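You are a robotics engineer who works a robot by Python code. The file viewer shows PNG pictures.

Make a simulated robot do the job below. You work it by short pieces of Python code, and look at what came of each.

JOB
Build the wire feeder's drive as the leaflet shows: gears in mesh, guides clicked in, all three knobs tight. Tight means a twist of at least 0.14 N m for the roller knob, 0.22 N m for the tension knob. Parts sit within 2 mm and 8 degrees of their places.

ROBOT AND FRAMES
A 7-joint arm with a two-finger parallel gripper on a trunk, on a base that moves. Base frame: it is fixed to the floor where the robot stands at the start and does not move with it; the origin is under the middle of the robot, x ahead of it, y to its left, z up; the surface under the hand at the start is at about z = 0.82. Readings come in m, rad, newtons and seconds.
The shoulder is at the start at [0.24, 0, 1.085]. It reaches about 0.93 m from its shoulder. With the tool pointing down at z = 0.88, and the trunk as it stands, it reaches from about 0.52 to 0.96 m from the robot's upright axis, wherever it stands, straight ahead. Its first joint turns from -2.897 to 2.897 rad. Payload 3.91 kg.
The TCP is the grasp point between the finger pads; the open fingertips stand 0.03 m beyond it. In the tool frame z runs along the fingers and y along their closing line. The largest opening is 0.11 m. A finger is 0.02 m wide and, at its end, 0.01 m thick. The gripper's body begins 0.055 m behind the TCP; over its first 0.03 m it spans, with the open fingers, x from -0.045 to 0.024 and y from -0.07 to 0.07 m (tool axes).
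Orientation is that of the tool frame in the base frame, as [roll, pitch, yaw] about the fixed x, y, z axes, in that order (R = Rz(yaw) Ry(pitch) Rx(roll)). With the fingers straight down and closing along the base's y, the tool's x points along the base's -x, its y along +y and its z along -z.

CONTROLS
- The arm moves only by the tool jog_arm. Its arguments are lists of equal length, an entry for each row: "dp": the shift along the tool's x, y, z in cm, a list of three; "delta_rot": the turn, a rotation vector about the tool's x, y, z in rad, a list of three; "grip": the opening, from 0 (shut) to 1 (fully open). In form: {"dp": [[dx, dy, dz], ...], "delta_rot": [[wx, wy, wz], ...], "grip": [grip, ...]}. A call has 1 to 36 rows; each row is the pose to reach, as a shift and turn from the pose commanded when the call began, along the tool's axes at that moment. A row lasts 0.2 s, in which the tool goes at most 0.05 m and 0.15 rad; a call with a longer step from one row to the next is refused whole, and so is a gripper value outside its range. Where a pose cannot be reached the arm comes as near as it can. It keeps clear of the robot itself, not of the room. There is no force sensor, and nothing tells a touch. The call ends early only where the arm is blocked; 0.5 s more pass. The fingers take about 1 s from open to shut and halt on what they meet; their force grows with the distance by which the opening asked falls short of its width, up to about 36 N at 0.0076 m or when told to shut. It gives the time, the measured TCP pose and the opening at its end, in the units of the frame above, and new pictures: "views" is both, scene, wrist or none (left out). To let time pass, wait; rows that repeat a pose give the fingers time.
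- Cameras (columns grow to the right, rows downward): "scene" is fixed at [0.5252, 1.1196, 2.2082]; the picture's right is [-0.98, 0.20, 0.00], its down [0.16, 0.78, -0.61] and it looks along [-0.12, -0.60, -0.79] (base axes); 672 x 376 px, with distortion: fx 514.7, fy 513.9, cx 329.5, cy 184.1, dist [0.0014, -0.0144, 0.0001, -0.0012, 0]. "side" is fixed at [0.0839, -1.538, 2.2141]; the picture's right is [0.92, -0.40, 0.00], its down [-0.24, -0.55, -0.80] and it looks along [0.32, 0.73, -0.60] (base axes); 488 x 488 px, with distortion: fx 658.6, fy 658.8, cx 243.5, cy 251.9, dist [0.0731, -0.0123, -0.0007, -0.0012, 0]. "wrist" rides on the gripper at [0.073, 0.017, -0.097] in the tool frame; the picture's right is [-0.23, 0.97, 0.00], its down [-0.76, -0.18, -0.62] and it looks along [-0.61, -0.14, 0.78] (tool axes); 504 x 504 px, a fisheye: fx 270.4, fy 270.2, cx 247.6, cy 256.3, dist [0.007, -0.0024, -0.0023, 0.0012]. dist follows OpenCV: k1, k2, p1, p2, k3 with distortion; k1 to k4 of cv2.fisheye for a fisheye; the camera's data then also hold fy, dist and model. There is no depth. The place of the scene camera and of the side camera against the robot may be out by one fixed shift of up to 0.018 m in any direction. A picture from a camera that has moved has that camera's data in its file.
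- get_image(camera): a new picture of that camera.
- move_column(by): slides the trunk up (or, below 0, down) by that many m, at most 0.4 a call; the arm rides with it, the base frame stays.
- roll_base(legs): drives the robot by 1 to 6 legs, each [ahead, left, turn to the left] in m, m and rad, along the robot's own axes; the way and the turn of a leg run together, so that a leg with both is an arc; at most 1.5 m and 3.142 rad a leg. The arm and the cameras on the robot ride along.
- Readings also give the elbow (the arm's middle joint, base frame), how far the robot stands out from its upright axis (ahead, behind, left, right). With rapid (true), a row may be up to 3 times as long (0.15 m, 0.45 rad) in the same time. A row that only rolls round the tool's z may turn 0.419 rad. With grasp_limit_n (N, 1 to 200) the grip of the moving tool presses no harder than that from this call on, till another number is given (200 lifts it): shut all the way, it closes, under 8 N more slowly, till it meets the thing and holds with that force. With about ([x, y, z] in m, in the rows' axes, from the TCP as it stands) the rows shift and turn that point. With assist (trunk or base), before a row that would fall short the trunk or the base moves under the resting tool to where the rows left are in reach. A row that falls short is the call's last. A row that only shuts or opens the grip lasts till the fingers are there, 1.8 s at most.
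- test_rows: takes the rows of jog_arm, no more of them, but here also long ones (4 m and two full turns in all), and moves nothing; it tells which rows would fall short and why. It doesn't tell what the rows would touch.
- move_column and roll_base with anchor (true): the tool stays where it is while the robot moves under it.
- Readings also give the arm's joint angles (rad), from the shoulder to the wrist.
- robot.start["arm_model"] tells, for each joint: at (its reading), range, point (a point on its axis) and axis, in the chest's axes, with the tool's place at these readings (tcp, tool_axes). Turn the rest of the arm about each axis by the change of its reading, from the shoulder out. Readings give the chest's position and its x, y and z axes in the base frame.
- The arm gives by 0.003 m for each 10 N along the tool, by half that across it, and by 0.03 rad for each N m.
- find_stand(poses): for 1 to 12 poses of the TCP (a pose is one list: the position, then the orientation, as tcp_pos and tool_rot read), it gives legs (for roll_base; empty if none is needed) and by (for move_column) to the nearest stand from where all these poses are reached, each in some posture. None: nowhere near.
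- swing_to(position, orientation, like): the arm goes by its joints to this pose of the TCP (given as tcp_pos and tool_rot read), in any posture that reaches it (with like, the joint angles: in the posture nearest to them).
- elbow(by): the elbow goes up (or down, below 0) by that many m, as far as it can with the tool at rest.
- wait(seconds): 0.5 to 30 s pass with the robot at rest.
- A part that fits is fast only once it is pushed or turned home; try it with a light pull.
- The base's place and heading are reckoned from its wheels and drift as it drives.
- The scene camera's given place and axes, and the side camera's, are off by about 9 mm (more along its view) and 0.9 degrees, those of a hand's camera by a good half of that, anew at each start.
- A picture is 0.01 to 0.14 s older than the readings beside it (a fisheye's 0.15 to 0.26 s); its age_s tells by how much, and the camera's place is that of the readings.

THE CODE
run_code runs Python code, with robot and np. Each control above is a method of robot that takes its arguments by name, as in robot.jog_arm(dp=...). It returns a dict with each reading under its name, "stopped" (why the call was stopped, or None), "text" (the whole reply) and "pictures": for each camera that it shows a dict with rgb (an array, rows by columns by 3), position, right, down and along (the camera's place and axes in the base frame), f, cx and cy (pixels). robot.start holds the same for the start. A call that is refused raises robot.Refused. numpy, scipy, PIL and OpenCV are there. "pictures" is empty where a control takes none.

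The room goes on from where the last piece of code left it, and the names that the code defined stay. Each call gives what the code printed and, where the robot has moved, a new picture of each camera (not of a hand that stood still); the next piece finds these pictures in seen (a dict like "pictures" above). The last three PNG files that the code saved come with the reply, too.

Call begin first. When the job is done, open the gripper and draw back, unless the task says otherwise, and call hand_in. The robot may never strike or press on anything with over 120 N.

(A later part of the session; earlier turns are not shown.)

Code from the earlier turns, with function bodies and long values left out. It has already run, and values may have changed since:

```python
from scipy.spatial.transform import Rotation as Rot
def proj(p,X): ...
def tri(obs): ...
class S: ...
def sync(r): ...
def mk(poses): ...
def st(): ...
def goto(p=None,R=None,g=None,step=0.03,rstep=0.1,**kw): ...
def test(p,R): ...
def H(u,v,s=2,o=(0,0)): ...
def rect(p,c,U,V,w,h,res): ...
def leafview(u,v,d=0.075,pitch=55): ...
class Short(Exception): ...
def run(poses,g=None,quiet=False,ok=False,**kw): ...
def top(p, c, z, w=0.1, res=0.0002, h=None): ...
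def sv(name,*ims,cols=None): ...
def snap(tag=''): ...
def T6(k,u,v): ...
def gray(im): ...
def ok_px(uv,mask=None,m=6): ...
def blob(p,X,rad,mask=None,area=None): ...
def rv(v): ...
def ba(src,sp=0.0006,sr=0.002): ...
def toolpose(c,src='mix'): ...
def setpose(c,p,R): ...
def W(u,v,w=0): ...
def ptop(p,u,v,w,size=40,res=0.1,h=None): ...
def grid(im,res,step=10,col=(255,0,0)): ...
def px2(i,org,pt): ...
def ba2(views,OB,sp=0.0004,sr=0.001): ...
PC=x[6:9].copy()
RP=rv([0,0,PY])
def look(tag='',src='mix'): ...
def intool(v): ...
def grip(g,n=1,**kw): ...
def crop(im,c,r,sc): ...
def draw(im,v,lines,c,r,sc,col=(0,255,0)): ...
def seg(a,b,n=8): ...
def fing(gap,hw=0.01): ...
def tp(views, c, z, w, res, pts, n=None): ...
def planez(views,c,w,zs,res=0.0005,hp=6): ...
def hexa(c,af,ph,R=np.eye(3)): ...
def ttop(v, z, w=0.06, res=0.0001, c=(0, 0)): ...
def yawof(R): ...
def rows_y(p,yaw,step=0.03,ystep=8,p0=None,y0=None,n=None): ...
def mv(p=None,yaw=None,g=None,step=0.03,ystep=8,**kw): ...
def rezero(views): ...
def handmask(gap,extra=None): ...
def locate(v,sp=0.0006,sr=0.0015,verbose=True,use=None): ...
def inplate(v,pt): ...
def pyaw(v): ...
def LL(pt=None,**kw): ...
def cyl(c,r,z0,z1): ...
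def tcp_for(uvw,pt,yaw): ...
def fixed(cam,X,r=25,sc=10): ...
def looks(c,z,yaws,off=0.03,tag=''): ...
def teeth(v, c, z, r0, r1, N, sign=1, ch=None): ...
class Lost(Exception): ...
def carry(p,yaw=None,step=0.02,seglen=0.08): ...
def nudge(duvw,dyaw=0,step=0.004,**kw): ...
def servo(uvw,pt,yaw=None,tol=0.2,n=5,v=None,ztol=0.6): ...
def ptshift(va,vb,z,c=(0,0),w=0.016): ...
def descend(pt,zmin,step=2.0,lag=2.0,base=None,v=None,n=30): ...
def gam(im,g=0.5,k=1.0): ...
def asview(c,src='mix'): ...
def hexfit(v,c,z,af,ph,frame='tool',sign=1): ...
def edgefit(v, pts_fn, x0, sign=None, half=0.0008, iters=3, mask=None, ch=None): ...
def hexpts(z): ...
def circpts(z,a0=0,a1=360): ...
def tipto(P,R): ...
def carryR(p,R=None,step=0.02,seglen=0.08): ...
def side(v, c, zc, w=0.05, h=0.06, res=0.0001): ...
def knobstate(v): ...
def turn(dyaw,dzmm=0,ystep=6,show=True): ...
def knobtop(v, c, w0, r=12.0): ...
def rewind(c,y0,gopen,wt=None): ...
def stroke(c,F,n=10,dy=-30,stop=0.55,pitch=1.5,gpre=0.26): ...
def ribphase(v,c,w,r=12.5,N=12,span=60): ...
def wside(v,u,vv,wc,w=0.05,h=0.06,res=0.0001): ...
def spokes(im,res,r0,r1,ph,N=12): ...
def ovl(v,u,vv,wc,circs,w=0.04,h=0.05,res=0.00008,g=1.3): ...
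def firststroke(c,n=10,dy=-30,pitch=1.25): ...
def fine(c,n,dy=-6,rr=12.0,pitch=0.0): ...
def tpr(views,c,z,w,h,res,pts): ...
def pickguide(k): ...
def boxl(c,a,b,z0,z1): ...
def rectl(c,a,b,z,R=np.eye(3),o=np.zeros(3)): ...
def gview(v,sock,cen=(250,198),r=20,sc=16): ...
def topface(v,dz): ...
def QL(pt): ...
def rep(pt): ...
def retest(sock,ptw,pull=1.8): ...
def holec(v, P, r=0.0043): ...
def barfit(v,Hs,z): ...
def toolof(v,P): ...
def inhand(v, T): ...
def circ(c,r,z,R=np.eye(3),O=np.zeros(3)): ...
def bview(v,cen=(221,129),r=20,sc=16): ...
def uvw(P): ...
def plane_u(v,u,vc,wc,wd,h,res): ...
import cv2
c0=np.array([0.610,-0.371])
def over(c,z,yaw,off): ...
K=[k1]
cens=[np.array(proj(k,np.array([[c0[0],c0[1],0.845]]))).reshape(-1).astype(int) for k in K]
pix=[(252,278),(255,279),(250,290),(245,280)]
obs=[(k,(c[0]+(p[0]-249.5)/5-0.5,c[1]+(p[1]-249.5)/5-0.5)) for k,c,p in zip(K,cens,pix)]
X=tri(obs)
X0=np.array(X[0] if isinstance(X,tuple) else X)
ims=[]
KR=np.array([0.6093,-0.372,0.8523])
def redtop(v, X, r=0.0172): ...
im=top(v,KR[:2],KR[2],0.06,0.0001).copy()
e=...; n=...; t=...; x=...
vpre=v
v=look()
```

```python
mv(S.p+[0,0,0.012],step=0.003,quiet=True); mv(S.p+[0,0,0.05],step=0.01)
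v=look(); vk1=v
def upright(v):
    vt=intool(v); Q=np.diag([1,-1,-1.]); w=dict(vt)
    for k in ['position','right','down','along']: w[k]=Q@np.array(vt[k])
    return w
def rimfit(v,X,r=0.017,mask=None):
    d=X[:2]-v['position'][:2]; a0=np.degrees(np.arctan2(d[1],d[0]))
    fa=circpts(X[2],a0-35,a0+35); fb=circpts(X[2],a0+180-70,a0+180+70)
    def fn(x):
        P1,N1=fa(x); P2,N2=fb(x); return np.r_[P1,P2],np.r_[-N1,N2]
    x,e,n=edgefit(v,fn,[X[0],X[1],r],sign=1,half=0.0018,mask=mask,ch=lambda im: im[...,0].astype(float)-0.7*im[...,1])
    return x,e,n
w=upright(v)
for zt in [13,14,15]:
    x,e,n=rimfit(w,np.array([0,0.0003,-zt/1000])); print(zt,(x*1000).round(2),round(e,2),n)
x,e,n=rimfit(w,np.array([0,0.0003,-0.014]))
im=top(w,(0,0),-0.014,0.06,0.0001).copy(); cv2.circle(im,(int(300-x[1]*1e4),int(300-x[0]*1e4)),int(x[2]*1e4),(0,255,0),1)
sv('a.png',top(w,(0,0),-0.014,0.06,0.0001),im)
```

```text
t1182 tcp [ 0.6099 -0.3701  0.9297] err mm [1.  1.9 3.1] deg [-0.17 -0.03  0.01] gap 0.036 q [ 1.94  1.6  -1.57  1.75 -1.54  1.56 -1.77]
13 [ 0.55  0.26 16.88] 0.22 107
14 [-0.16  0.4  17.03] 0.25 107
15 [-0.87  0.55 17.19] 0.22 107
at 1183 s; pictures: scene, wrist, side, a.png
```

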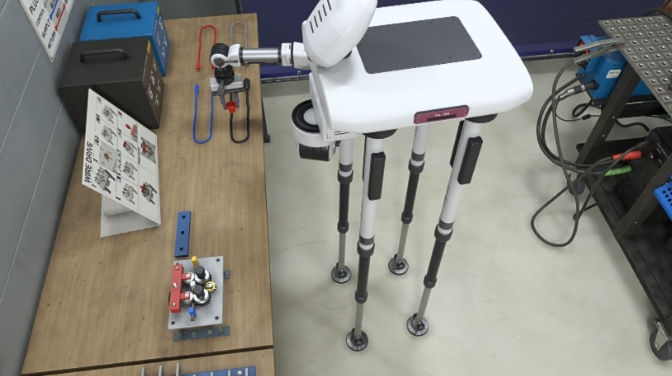

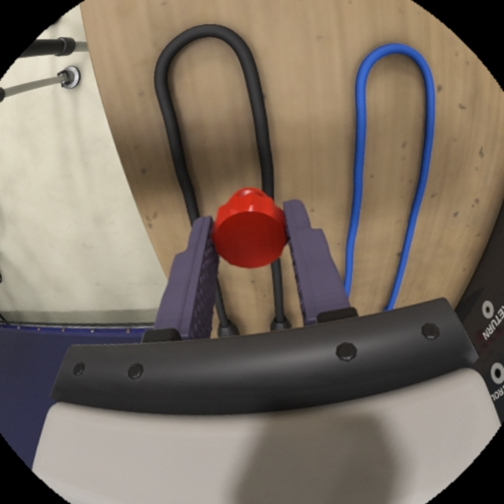

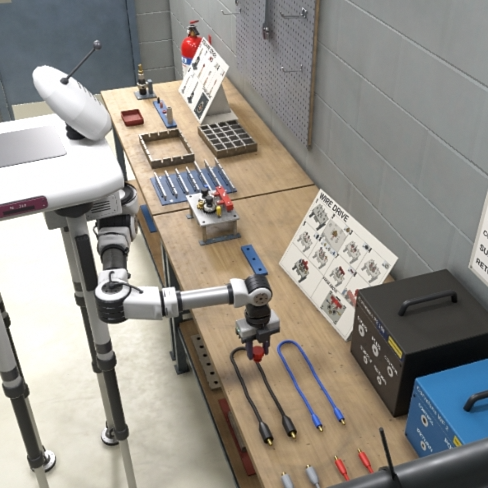

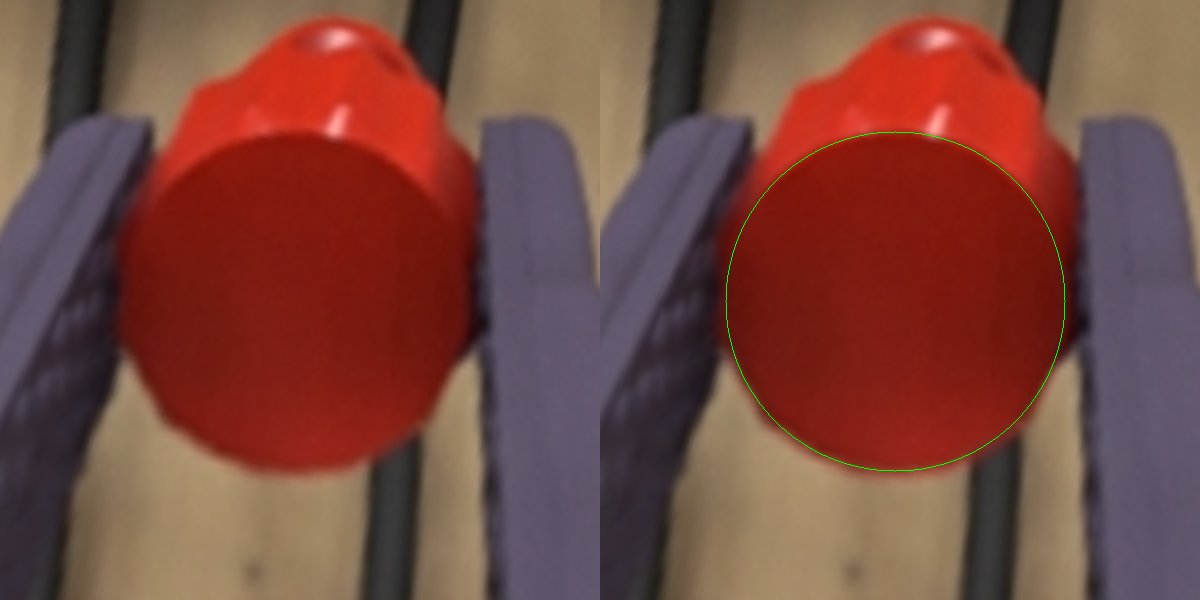

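```python
pt=np.array([0.15,-0.3,48.0])
carry([0.63,-0.33,1.04],-90,step=0.02)
carry([0.70,-0.03,1.06],-90,step=0.025)
carry([0.76,0.22,1.06],-70,step=0.025)
p=tcp_for((48,0,90),pt,60); print(p)
carry(p,0,step=0.02)
carry(p,60,step=0.02)
S.held=[]; S.use=[0,1,2,3]
v=LL(pt)
w=upright(v); x,e,n=rimfit(w,np.array([0,0.0003,-0.014])); print((x*1000).round(2),e,n)
```

```text
t1185 tcp [ 0.6308 -0.3297  1.0426] err mm [0.8 0.3 2.6] deg [-0.17 -0.15  0.01] gap 0.036 q [ 1.9   1.74 -1.39  1.78 -1.37  1.71 -1.66]
t1190 tcp [ 0.6991 -0.0296  1.0606] err mm [-0.9  0.4  0.6] deg [-0.17 -0.03  0.01] gap 0.036 q [ 1.51  1.9  -1.3   2.22 -1.15  1.58 -0.81]
t1194 tcp [0.7603 0.2188 1.0615] err mm [ 0.3 -1.2  1.5] deg [-0.35 -0.22  0.07] gap 0.036 q [ 0.73  1.89 -1.39  2.01 -1.21  1.6  -0.6 ]
[0.809  0.3674 1.0475]
t1197 tcp [0.8075 0.3675 1.0498] err mm [-1.5  0.1  2.3] deg [-0.26 -0.17  0.09] gap 0.036 q [ 0.26  1.79 -1.44  1.63 -1.35  1.69 -1.75]
t1199 tcp [0.8075 0.3672 1.0494] err mm [-1.5 -0.2  1.9] deg [-0.41 -0.13 -0.15] gap 0.036 q [ 0.26  1.73 -1.4   1.62 -1.4   1.74 -2.79]
  loc [1, 3] res px 0.03 true-cmd [-1.19 -0.35  1.56] [-0.36 -0.04 -0.16]
  part at [46.89 -0.74 91.57] yaw 64.37 tilt [ 0.04 -0.36]
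[-0.29  0.68 17.41] 0.17246596897672833 64
at 1200 s; pictures: scene, wrist, side
```

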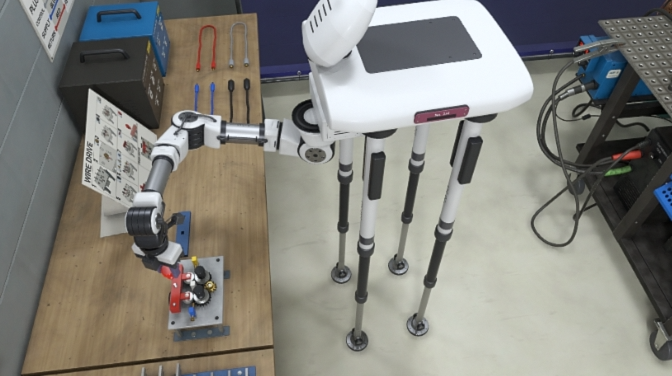

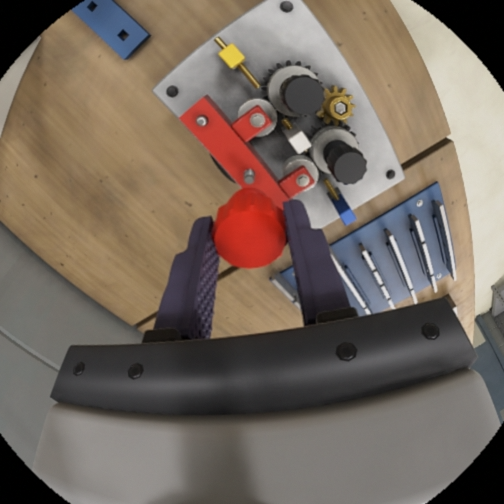

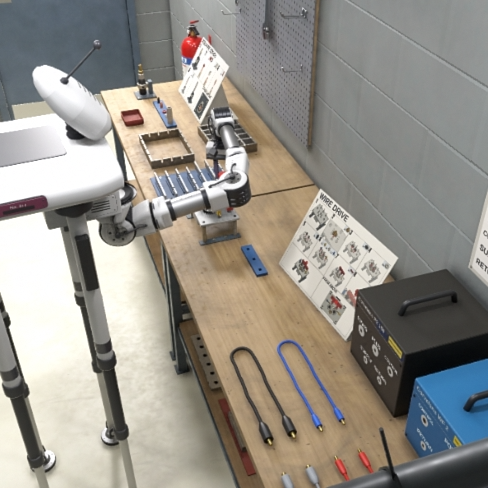

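```python
cK=(47.9,0.0)
e=np.array([cK[0],cK[1],65])-inplate(v,pt); nudge(e,-5,step=0.01); v=LL(pt)
v=servo((cK[0],cK[1],52),pt,None,tol=0.35,n=4,ztol=1.2,v=v)
def kview(v,cen=(250,195),r=24,sc=13):
    im=gam(crop(v['rgb'],cen,r,sc),0.8,1.0).copy(); im0=im.copy()
    draw(im,v,[circ(cK,4,47,RP,PC),circ(cK,4,34,RP,PC)],cen,r,sc,(0,255,0))
    draw(im,intool(v),[circ(pt,9,pt[2]),circ(pt,17,13.5)],cen,r,sc,(0,0,255))
    return im0,im
sv('a.png',*kview(v))
```

```text
loc [1, 3] res px 0.04 true-cmd [-1.19 -1.2   1.32] [-0.27  0.01  0.01]
  part at [47.9  -0.79 64.76] yaw 59.54 tilt [-0.01 -0.27]
  loc [1, 3] res px 0.04 true-cmd [-0.99 -1.18  1.29] [-0.29  0.01  0.02]
  part at [48.1   0.02 51.97] yaw 59.54 tilt [-0.01 -0.29]
at 1203 s; pictures: scene, wrist, side, a.png
```

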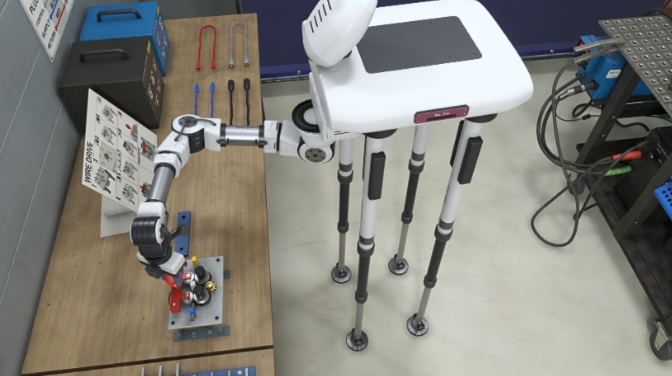

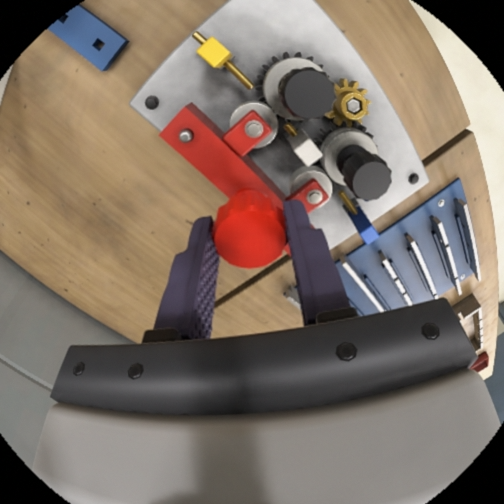

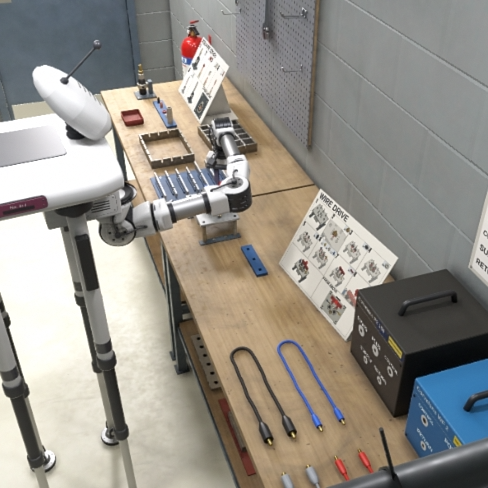

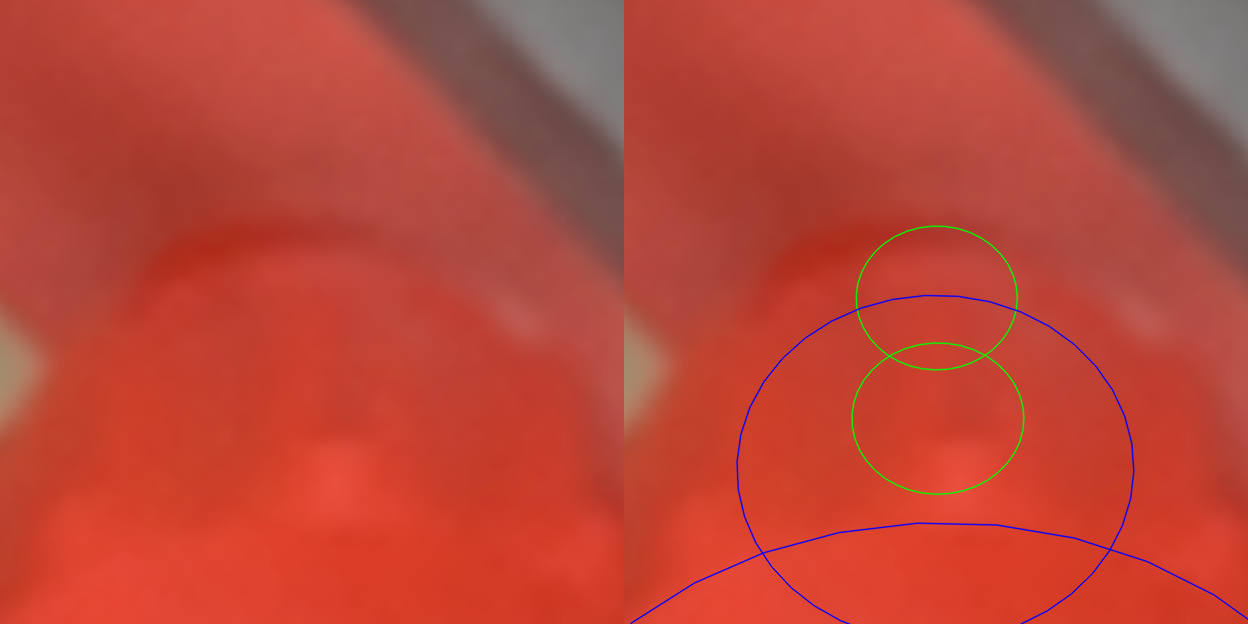

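```python
for i in range(18):
    nudge((0,0,-1.2)); v,lag=rep(pt)
    if lag>3.0: break
```

```text
[48.16  0.05 50.46] lag 0.98 tilt [-0.01 -0.28]
[48.18  0.12 49.28] lag 1.00 tilt [-0.05 -0.31]
[48.18  0.06 48.13] lag 1.05 tilt [-0.03 -0.28]
[47.62  0.19 46.66] lag 0.78 tilt [-0.04 -0.32]
[47.76  0.19 45.64] lag 0.96 tilt [-0.04 -0.29]
[48.06  0.27 45.27] lag 1.79 tilt [ 0.04 -0.23]
[48.09  0.39 42.92] lag 0.64 tilt [ 0.02 -0.33]
[48.15  0.37 41.75] lag 0.67 tilt [-0.02 -0.26]
[48.15  0.47 40.72] lag 0.84 tilt [ 0.   -0.32]
[48.51  0.6  39.94] lag 1.26 tilt [ 0.06 -0.24]
[48.53  0.62 39.92] lag 2.44 tilt [ 0.03 -0.2 ]
[48.54  0.6  39.92] lag 3.64 tilt [ 0.04 -0.22]
at 1214 s; pictures: scene, wrist, side
```

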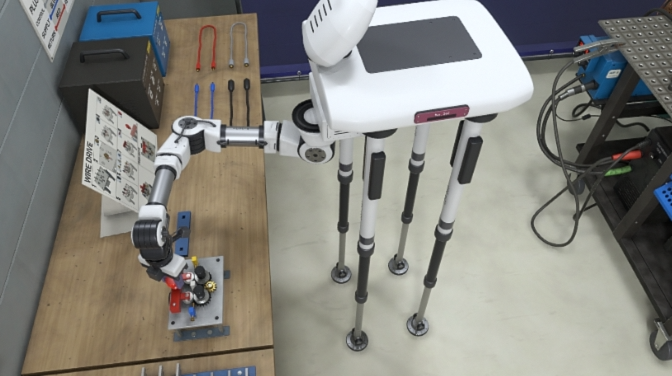

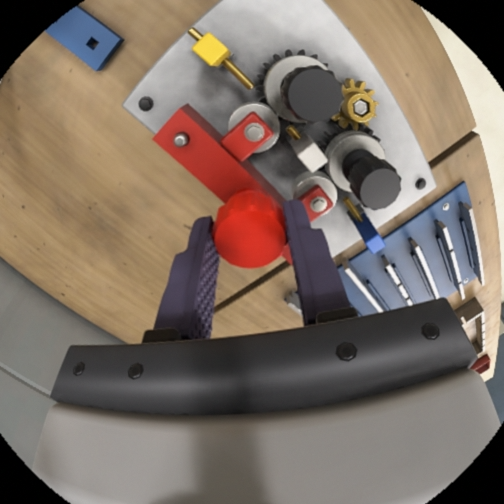

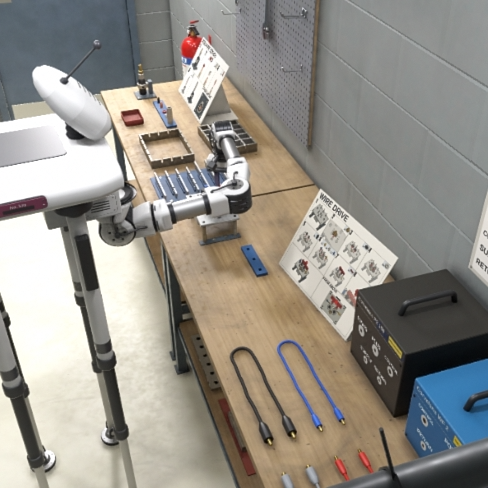

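```python
nudge((0.4,0.4,0.4)); pt=np.array([0.75,-0.2,48.0]); v,lag=rep(pt)
o=firststroke(cK)
```

```text
[48.13  0.16 39.96] lag 3.27 tilt [ 0.06 -0.24]
yaw 25 n2 knob [48.26 -0.04 39.78] lag [-0.8  -1.33  3.2 ] twist 0.05 gap 0.036
yaw -5 n3 knob [48.1   0.1  39.65] lag [-0.91 -1.1   3.18] twist -0.03 gap 0.036
yaw -35 n2 knob [48.13 -0.06 39.41] lag [-0.85 -1.38  3.04] twist 0.30 gap 0.036
yaw -65 n2 knob [47.99 -0.14 39.41] lag [-1.01 -1.51  3.15] twist 0.11 gap 0.036
yaw -95 n2 knob [47.96 -0.18 39.04] lag [-0.99 -1.63  2.88] twist 0.10 gap 0.036
yaw -125 n2 knob [47.91 -0.1  39.15] lag [-1.09 -1.46  3.1 ] twist 0.15 gap 0.036
yaw -155 n3 knob [47.76 -0.09 39.11] lag [-1.29 -1.46  3.16] twist 0.35 gap 0.036
yaw -185 n3 knob [47.62  0.02 38.98] lag [-1.47 -1.33  3.13] twist -0.02 gap 0.036
yaw -215 n3 knob [47.53  0.   38.6 ] lag [-1.63 -1.44  2.86] twist 0.10 gap 0.036
yaw -245 n2 knob [47.93  0.16 38.46] lag [-1.11 -1.14  2.82] twist 0.06 gap 0.036
at 1233 s; pictures: scene, wrist, side
```

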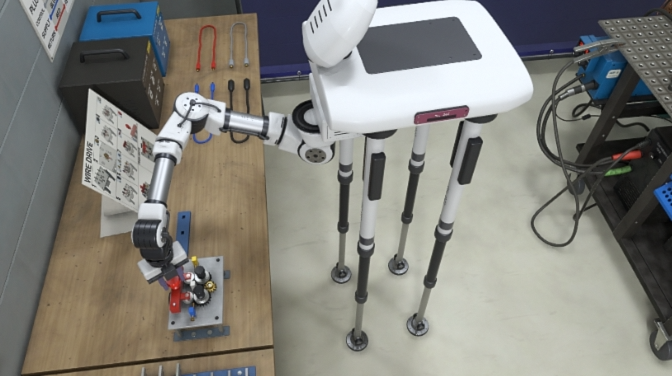

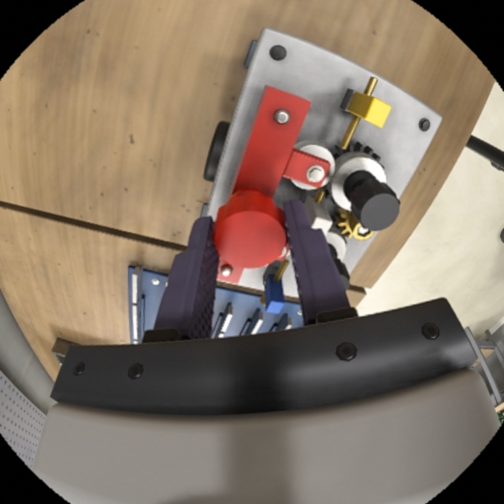

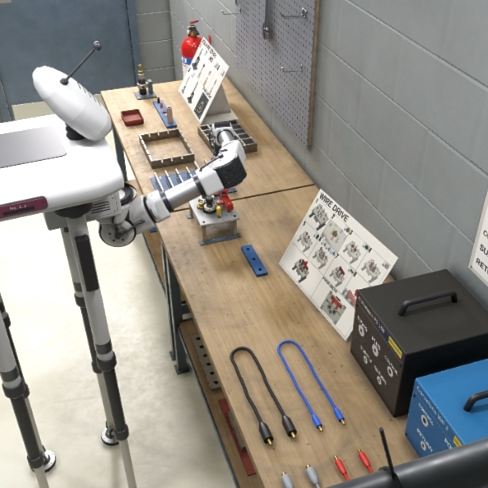

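```python
nudge((0,0,1.8)); v,lag=rep(pt); S.kb=inplate(v,pt)[2]
def rrewind(y0=55,wt=None):
    grip(0.43,quiet=True); mv(None,y0,ystep=20,quiet=True)
    v=locate(look(src='meas'),verbose=False); p0=(0,-0.25,0)
    for i in range(3):
        t=inplate(v,p0); e=np.array([cK[0],cK[1],S.kb+48.0])-t
        if np.hypot(e[0],e[1])<0.55 and abs(e[2])<1.2: break
        nudge(e); v=locate(look(src='meas'),verbose=False)
    print('rewound',inplate(v,p0).round(2)); return v
def rstroke(F=20,n=10,dy=-30,stop=0.55,pitch=1.5):
    grip(0.37,quiet=True); grip(0.0,quiet=True,grasp_limit_n=F); robot.wait(seconds=0.5)
    v=locate(look(src='meas'),verbose=False); out=[v]; z0=inplate(v,(0,0,0))[2]; kb0=S.kb
    print('closed',inplate(v,(0,0,0)).round(2),*[x.round(2) for x in knobstate(v)[1:]],v['gap'])
    for i in range(n):
        v=turn(dy,pitch*dy/360,show=False); out.append(v); a,b,cc=knobstate(v); t=inplate(v,(0,0,0))
        S.kb=kb0+t[2]-z0
        print('yaw %.0f n%d'%(S.yaw,v['nb']),'tcp',t.round(2),'lag',b.round(2),'twist %.2f'%cc[2],'gap',v['gap'],'bottom %.2f'%S.kb)
        if cc[2]>stop: return out,True
    return out,False
va_=rrewind()
o2,hit=rstroke()
sv('a.png',*[crop(x['rgb'],(250,222),50,4) for x in [va_,o2[0],o2[3],o2[6],o2[-2],o2[-1]]],cols=3)
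```

```text
[47.91  0.17 38.46] lag 1.02 tilt [-0.06 -0.07]
rewound [47.55 -0.01 86.63]
closed [47.71 -0.14 86.64] [-0.9  -2.07  1.21] [-0.02 -0.02 -0.2 ] 0.0361
yaw 25 n2 tcp [47.67  0.18 86.57] lag [-0.92 -1.76  1.26] twist 0.02 gap 0.0361 bottom 38.39
yaw -5 n3 tcp [47.77  0.39 86.31] lag [-0.8  -1.55  1.12] twist -0.04 gap 0.0361 bottom 38.12
yaw -35 n2 tcp [47.96  0.37 86.13] lag [-0.61 -1.58  1.07] twist -0.19 gap 0.0361 bottom 37.94
yaw -65 n2 tcp [48.07  0.45 86.18] lag [-0.5  -1.52  1.24] twist -0.15 gap 0.0361 bottom 37.99
yaw -95 n2 tcp [48.26  0.38 85.99] lag [-0.32 -1.6   1.18] twist -0.24 gap 0.0361 bottom 37.80
yaw -125 n2 tcp [48.25  0.21 85.73] lag [-0.34 -1.76  1.05] twist -0.08 gap 0.0361 bottom 37.54
yaw -155 n3 tcp [48.22  0.15 85.75] lag [-0.38 -1.83  1.19] twist 0.06 gap 0.0361 bottom 37.57
yaw -185 n3 tcp [48.1   0.04 85.7 ] lag [-0.5  -1.93  1.27] twist 0.04 gap 0.0361 bottom 37.51
yaw -215 n3 tcp [47.79 -0.19 85.41] lag [-0.82 -2.13  1.1 ] twist -0.08 gap 0.0361 bottom 37.22
yaw -245 n2 tcp [47.97 -0.24 85.32] lag [-0.65 -2.2   1.14] twist -0.22 gap 0.0361 bottom 37.14
at 1260 s; pictures: scene, wrist, side, a.png
```

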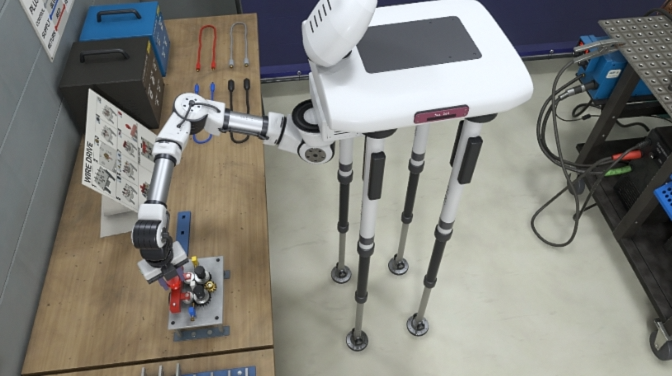

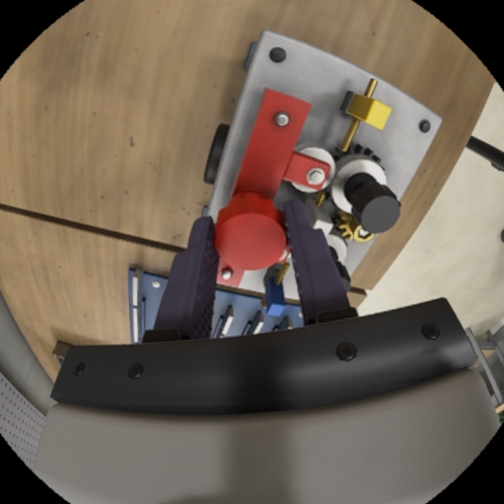

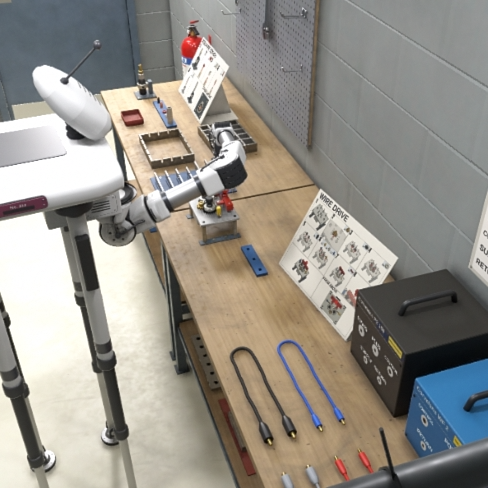

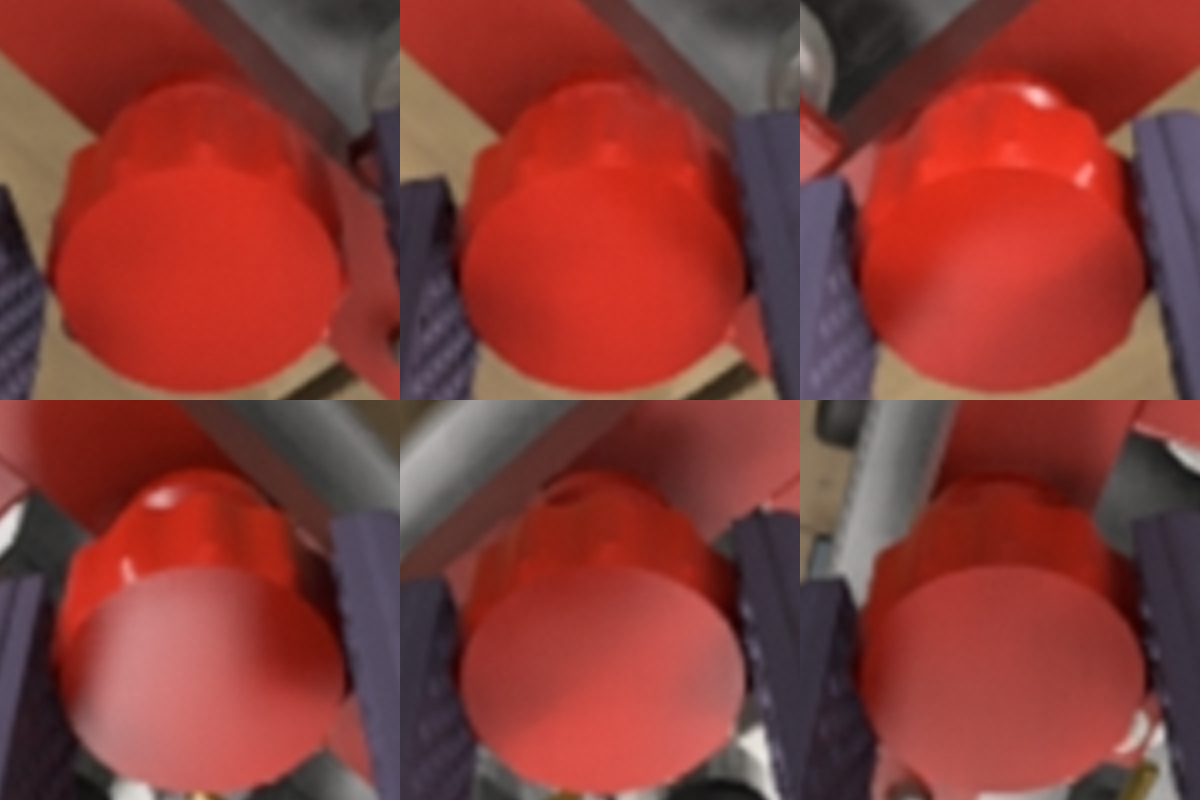

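```python
va_=rrewind()
o3,hit=rstroke()
print(hit)
```

```text
rewound [47.92 -0.05 84.48]
closed [47.99 -0.1  84.45] [-0.5  -1.04  0.77] [-0.17  0.17  0.06] 0.0358
yaw 25 n2 tcp [47.85  0.05 84.44] lag [-0.63 -0.87  0.88] twist 0.07 gap 0.0358 bottom 37.12
yaw -5 n3 tcp [47.69  0.39 84.28] lag [-0.76 -0.53  0.84] twist 0.09 gap 0.0358 bottom 36.96
yaw -35 n2 tcp [47.75  0.3  84.22] lag [-0.71 -0.62  0.92] twist -0.12 gap 0.0358 bottom 36.91
yaw -65 n2 tcp [48.06  0.4  84.12] lag [-0.4  -0.55  0.93] twist 0.13 gap 0.0358 bottom 36.80
yaw -95 n2 tcp [48.22  0.31 84.  ] lag [-0.24 -0.65  0.94] twist 0.19 gap 0.0358 bottom 36.69
yaw -125 n2 tcp [48.43  0.12 84.  ] lag [-0.04 -0.85  1.07] twist -0.03 gap 0.0358 bottom 36.69
yaw -155 n3 tcp [48.34  0.14 83.76] lag [-0.13 -0.83  0.95] twist 0.22 gap 0.0358 bottom 36.45
yaw -185 n3 tcp [48.06 -0.14 83.81] lag [-0.43 -1.09  1.13] twist -0.11 gap 0.0358 bottom 36.49
yaw -215 n3 tcp [47.89 -0.41 83.34] lag [-0.63 -1.34  0.78] twist -0.16 gap 0.0358 bottom 36.03
yaw -245 n2 tcp [48.01 -0.3  83.2 ] lag [-0.49 -1.24  0.77] twist 0.12 gap 0.0358 bottom 35.89
False
at 1287 s; pictures: scene, wrist, side
```

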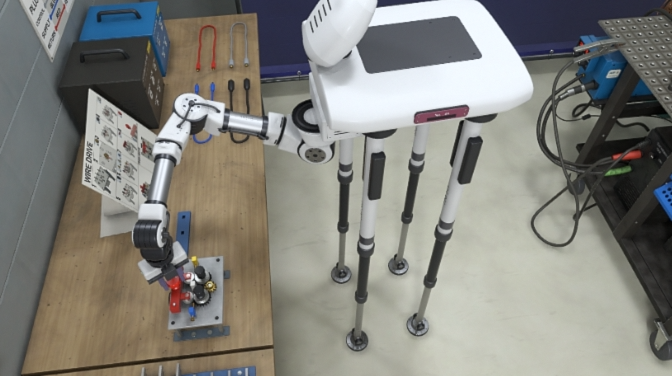

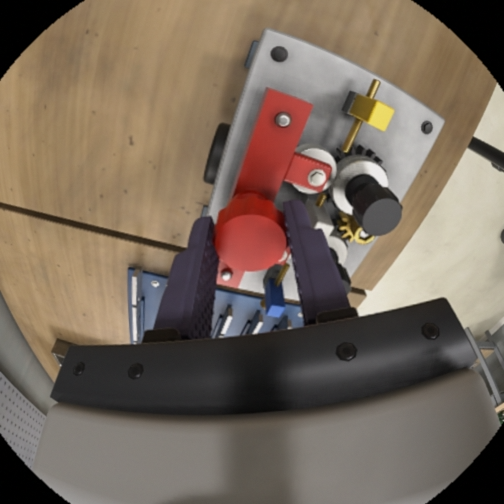

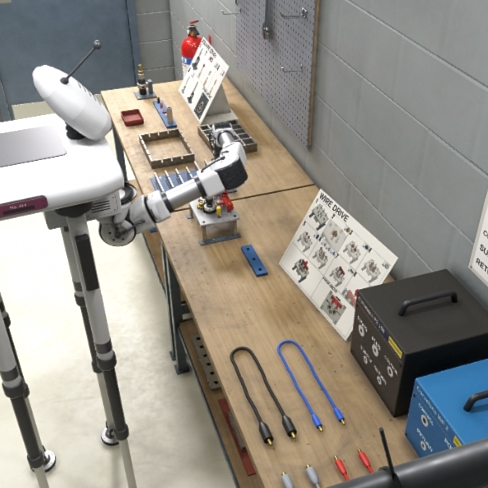

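```python
va_=rrewind()
o4,hit=rstroke(n=15,dy=-20,stop=0.5)
print(hit)
```

```text
rewound [48.1  -0.46 83.51]
closed [47.81 -0.3  83.54] [-0.7  -1.22  1.11] [ 0.02  0.11 -0.06] 0.0362
yaw 35 n2 tcp [47.67 -0.17 83.54] lag [-0.83 -1.09  1.2 ] twist 0.11 gap 0.0362 bottom 35.89
yaw 15 n3 tcp [47.55  0.23 83.49] lag [-0.91 -0.68  1.22] twist -0.22 gap 0.0362 bottom 35.84
yaw -5 n3 tcp [47.48  0.29 83.37] lag [-0.98 -0.61  1.19] twist -0.13 gap 0.0362 bottom 35.72
yaw -25 n2 tcp [47.62  0.43 83.22] lag [-0.83 -0.48  1.12] twist -0.06 gap 0.0362 bottom 35.57
yaw -45 n2 tcp [47.79  0.42 83.14] lag [-0.66 -0.51  1.12] twist 0.01 gap 0.0362 bottom 35.48
yaw -65 n2 tcp [47.94  0.37 83.02] lag [-0.52 -0.56  1.09] twist 0.07 gap 0.0362 bottom 35.37
yaw -85 n2 tcp [48.04  0.5  83.02] lag [-0.4  -0.45  1.17] twist 0.21 gap 0.0362 bottom 35.37
yaw -105 n2 tcp [48.24  0.44 83.  ] lag [-0.21 -0.52  1.23] twist 0.16 gap 0.0362 bottom 35.35
yaw -125 n2 tcp [48.33  0.23 82.85] lag [-0.13 -0.73  1.17] twist 0.09 gap 0.0362 bottom 35.20
yaw -145 n4 tcp [48.27  0.06 82.84] lag [-0.21 -0.9   1.24] twist 0.01 gap 0.0362 bottom 35.19
yaw -165 n3 tcp [48.34  0.09 82.68] lag [-0.14 -0.87  1.17] twist -0.04 gap 0.0362 bottom 35.03
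yaw -185 n3 tcp [48.27 -0.14 82.66] lag [-0.23 -1.11  1.23] twist -0.02 gap 0.0362 bottom 35.01
yaw -205 n4 tcp [47.98 -0.37 82.64] lag [-0.53 -1.31  1.29] twist -0.01 gap 0.0362 bottom 34.99
yaw -225 n2 tcp [48.08 -0.51 82.58] lag [-0.45 -1.46  1.32] twist -0.27 gap 0.0362 bottom 34.93
yaw -245 n2 tcp [47.91 -0.47 82.53] lag [-0.61 -1.4   1.35] twist -0.00 gap 0.0362 bottom 34.88
False
at 1319 s; pictures: scene, wrist, side
```

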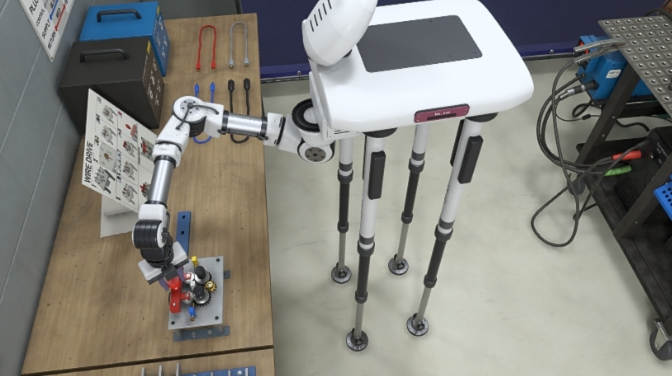

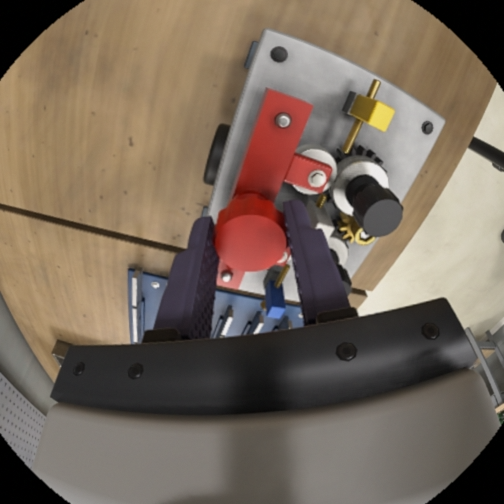

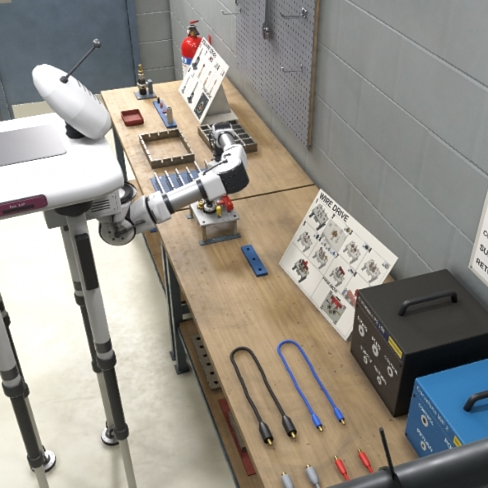

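```python
va_=rrewind()
o5,hit=rstroke(n=20,dy=-15,stop=0.45)
print(hit)
```

```text
rewound [47.92  0.17 83.11]
closed [47.92  0.18 83.02] [-0.61 -0.54  0.55] [-0.32 -0.13 -0.19] 0.0361
yaw 40 n2 tcp [48.02  0.22 82.94] lag [-0.51 -0.5   0.53] twist 0.05 gap 0.0361 bottom 34.80
yaw 25 n2 tcp [47.91  0.32 82.88] lag [-0.61 -0.39  0.53] twist -0.14 gap 0.0361 bottom 34.74
yaw 10 n3 tcp [48.    0.37 82.84] lag [-0.51 -0.35  0.56] twist 0.06 gap 0.0361 bottom 34.70
yaw -5 n3 tcp [48.    0.45 82.79] lag [-0.5  -0.27  0.57] twist -0.13 gap 0.0361 bottom 34.65
yaw -20 n2 tcp [47.9   0.25 82.75] lag [-0.62 -0.46  0.59] twist 0.09 gap 0.0361 bottom 34.61
yaw -35 n2 tcp [48.14  0.43 82.61] lag [-0.37 -0.3   0.51] twist -0.17 gap 0.0361 bottom 34.47
yaw -50 n2 tcp [48.22  0.3  82.47] lag [-0.3  -0.44  0.44] twist 0.09 gap 0.0361 bottom 34.33
yaw -65 n2 tcp [48.21  0.29 82.57] lag [-0.31 -0.45  0.6 ] twist -0.06 gap 0.0361 bottom 34.43
yaw -80 n2 tcp [48.16  0.08 82.39] lag [-0.38 -0.65  0.48] twist 0.09 gap 0.0361 bottom 34.25
yaw -95 n2 tcp [48.14  0.05 82.37] lag [-0.4  -0.68  0.52] twist -0.19 gap 0.0361 bottom 34.23
yaw -110 n2 tcp [48.38  0.18 82.13] lag [-0.15 -0.57  0.35] twist 0.16 gap 0.0361 bottom 33.99
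yaw -125 n2 tcp [48.25 -0.05 82.06] lag [-0.3  -0.79  0.34] twist 0.08 gap 0.0361 bottom 33.92
yaw -140 n4 tcp [48.13 -0.08 82.2 ] lag [-0.43 -0.81  0.54] twist -0.17 gap 0.0361 bottom 34.06
yaw -155 n3 tcp [48.09 -0.14 82.24] lag [-0.46 -0.87  0.64] twist -0.08 gap 0.0361 bottom 34.10
yaw -170 n3 tcp [47.94 -0.18 82.17] lag [-0.62 -0.89  0.63] twist 0.24 gap 0.0361 bottom 34.03
yaw -185 n3 tcp [47.87 -0.21 82.24] lag [-0.69 -0.92  0.77] twist 0.26 gap 0.0361 bottom 34.10
yaw -200 n3 tcp [47.79 -0.21 82.16] lag [-0.77 -0.91  0.75] twist 0.47 gap 0.0361 bottom 34.02
True
at 1352 s; pictures: scene, wrist, side
```

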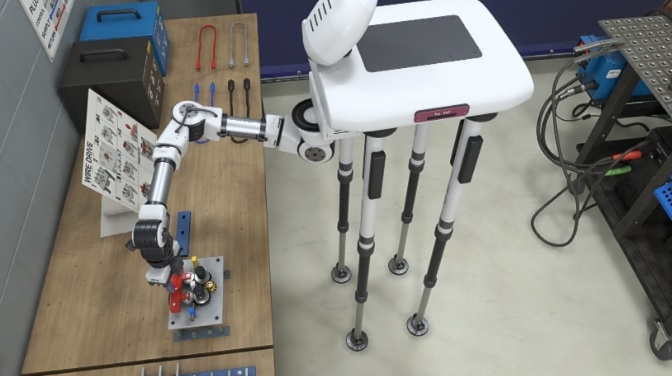

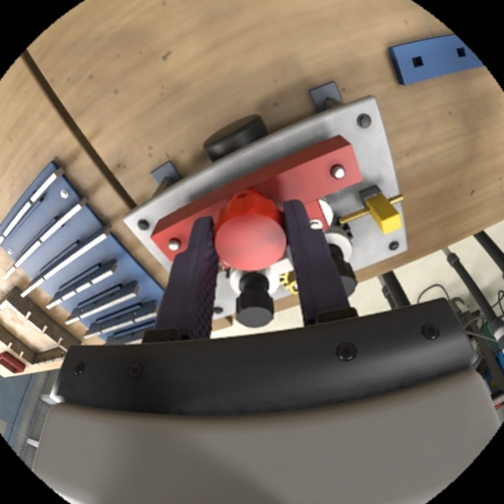

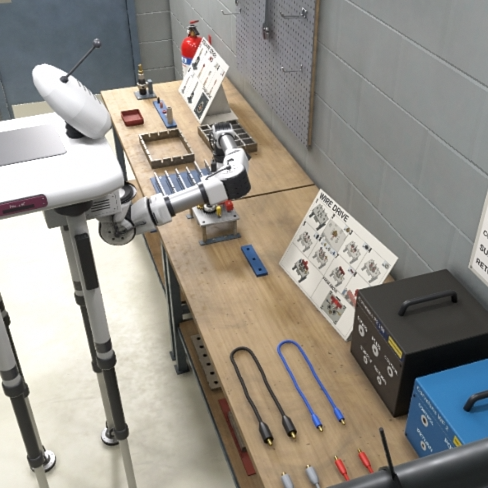

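```python
def rfine(n,dy=-5,stop=0.95):
    o=[]
    for i in range(n):
        v=turn(dy,0,ystep=3,show=False); a,b,cc=knobstate(v); o.append(v)
        tw=(yawof(Rot.from_euler('xyz',S.r['tool_rot']).as_matrix())-S.yaw+180)%360-180
        print('yaw %.0f n%d'%(S.yaw,v['nb']),'tcp',inplate(v,(0,0,0)).round(2),'twist %.2f (raw %.2f)'%(cc[2],tw),'gap',v['gap'])
        if cc[2]>stop: break
    return o
o6=rfine(8)
sv('a.png',*[gam(crop(x['rgb'],(250,222),50,4),0.8,1.2) for x in [o5[-5],o5[-1],o6[0],o6[len(o6)//2],o6[-2],o6[-1]]],cols=3)
```

```text
yaw -205 n4 tcp [47.64 -0.23 82.17] twist 0.30 (raw 0.31) gap 0.0361
yaw -210 n4 tcp [47.67 -0.21 82.23] twist 0.13 (raw 0.09) gap 0.0361
yaw -215 n3 tcp [47.69 -0.35 81.78] twist 0.34 (raw 0.28) gap 0.0361
yaw -220 n2 tcp [47.75 -0.22 81.81] twist 0.39 (raw 0.41) gap 0.0361
yaw -225 n2 tcp [47.83 -0.19 81.68] twist 0.56 (raw 0.60) gap 0.0361
yaw -230 n2 tcp [47.84 -0.2  81.72] twist 0.51 (raw 0.50) gap 0.036
yaw -235 n2 tcp [47.55  0.2  81.69] twist 0.29 (raw 0.28) gap 0.0359
yaw -240 n2 tcp [47.73 -0.02 81.72] twist 0.47 (raw 0.58) gap 0.0357
at 1361 s; pictures: scene, wrist, side, a.png
```

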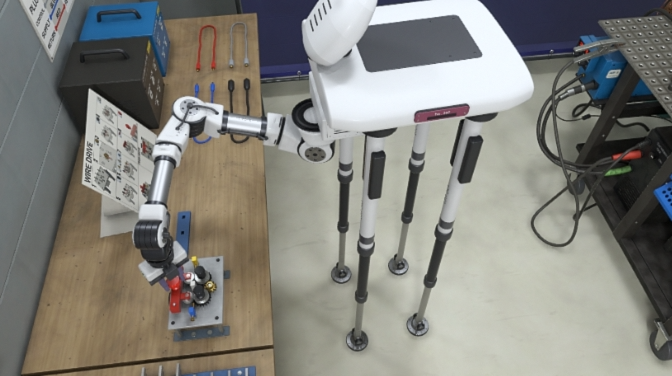

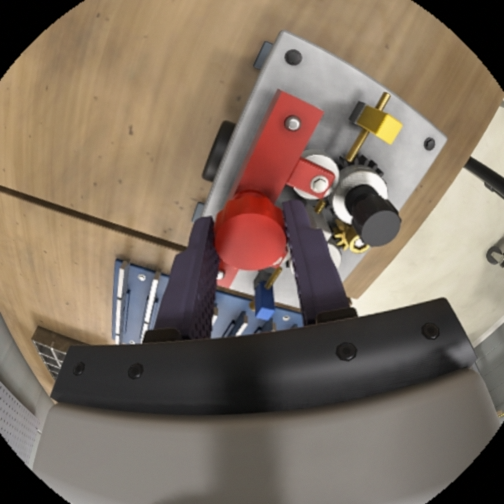

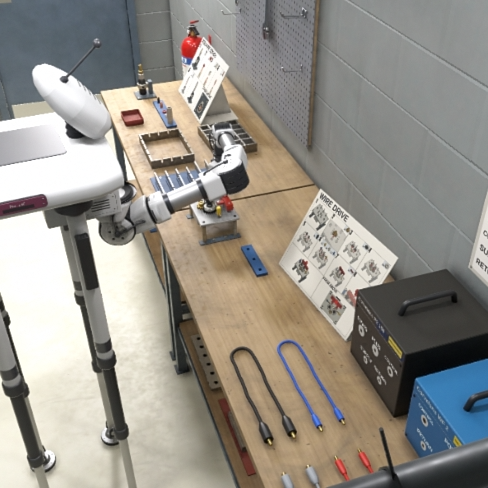

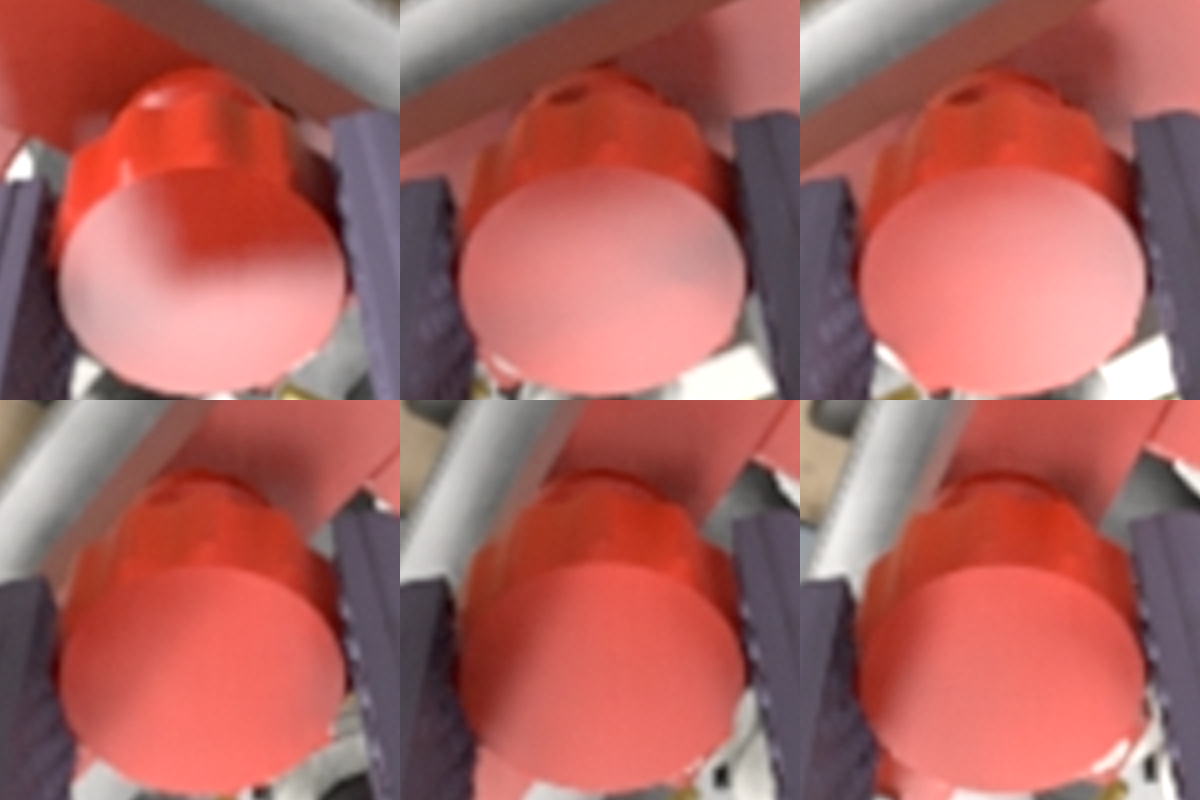

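```python
S.kb=33.9
va_=rrewind(-60)
grip(0.37,quiet=True); grip(0.0,quiet=True,grasp_limit_n=30); robot.wait(seconds=0.5)
v=locate(look(src='meas'),verbose=False); print('closed',inplate(v,(0,0,0)).round(2),*[x.round(2) for x in knobstate(v)[1:]],v['gap'])
o7=[v]+rfine(8,stop=0.9)
def ktop(x,wt=68.3): return gam(ptop(x,cK[0],cK[1],wt,56,0.14),0.8,1.2)
sv('a.png',*[ktop(x) for x in [va_]+o7[:8]],cols=3)
```

```text
locate: too few 1
locate: too few 1
locate: too few 1
locate: too few 1
rewound [47.51  0.43 82.02]
locate: too few 1
closed [47.94  0.31 81.9 ] [ 0.18 -0.27  0.63] [-0.09 -0.09  0.27] 0.0355
yaw -65 n2 tcp [47.89  0.59 81.63] twist 0.60 (raw 0.62) gap 0.0347
yaw -70 n2 tcp [47.63  0.78 81.48] twist 0.61 (raw 0.58) gap 0.0349
yaw -75 n2 tcp [47.72  1.   81.46] twist 0.79 (raw 0.77) gap 0.0349
yaw -80 n2 tcp [47.66  0.91 81.35] twist 0.79 (raw 0.73) gap 0.0349
yaw -85 n2 tcp [47.87  0.88 81.29] twist 0.67 (raw 0.68) gap 0.0349
yaw -90 n2 tcp [47.97  0.85 81.3 ] twist 0.88 (raw 0.76) gap 0.0349
yaw -95 n2 tcp [48.    0.67 81.31] twist 0.81 (raw 0.71) gap 0.035
yaw -100 n2 tcp [47.96  0.58 81.45] twist 0.91 (raw 0.73) gap 0.035
at 1379 s; pictures: scene, wrist, side, a.png
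```

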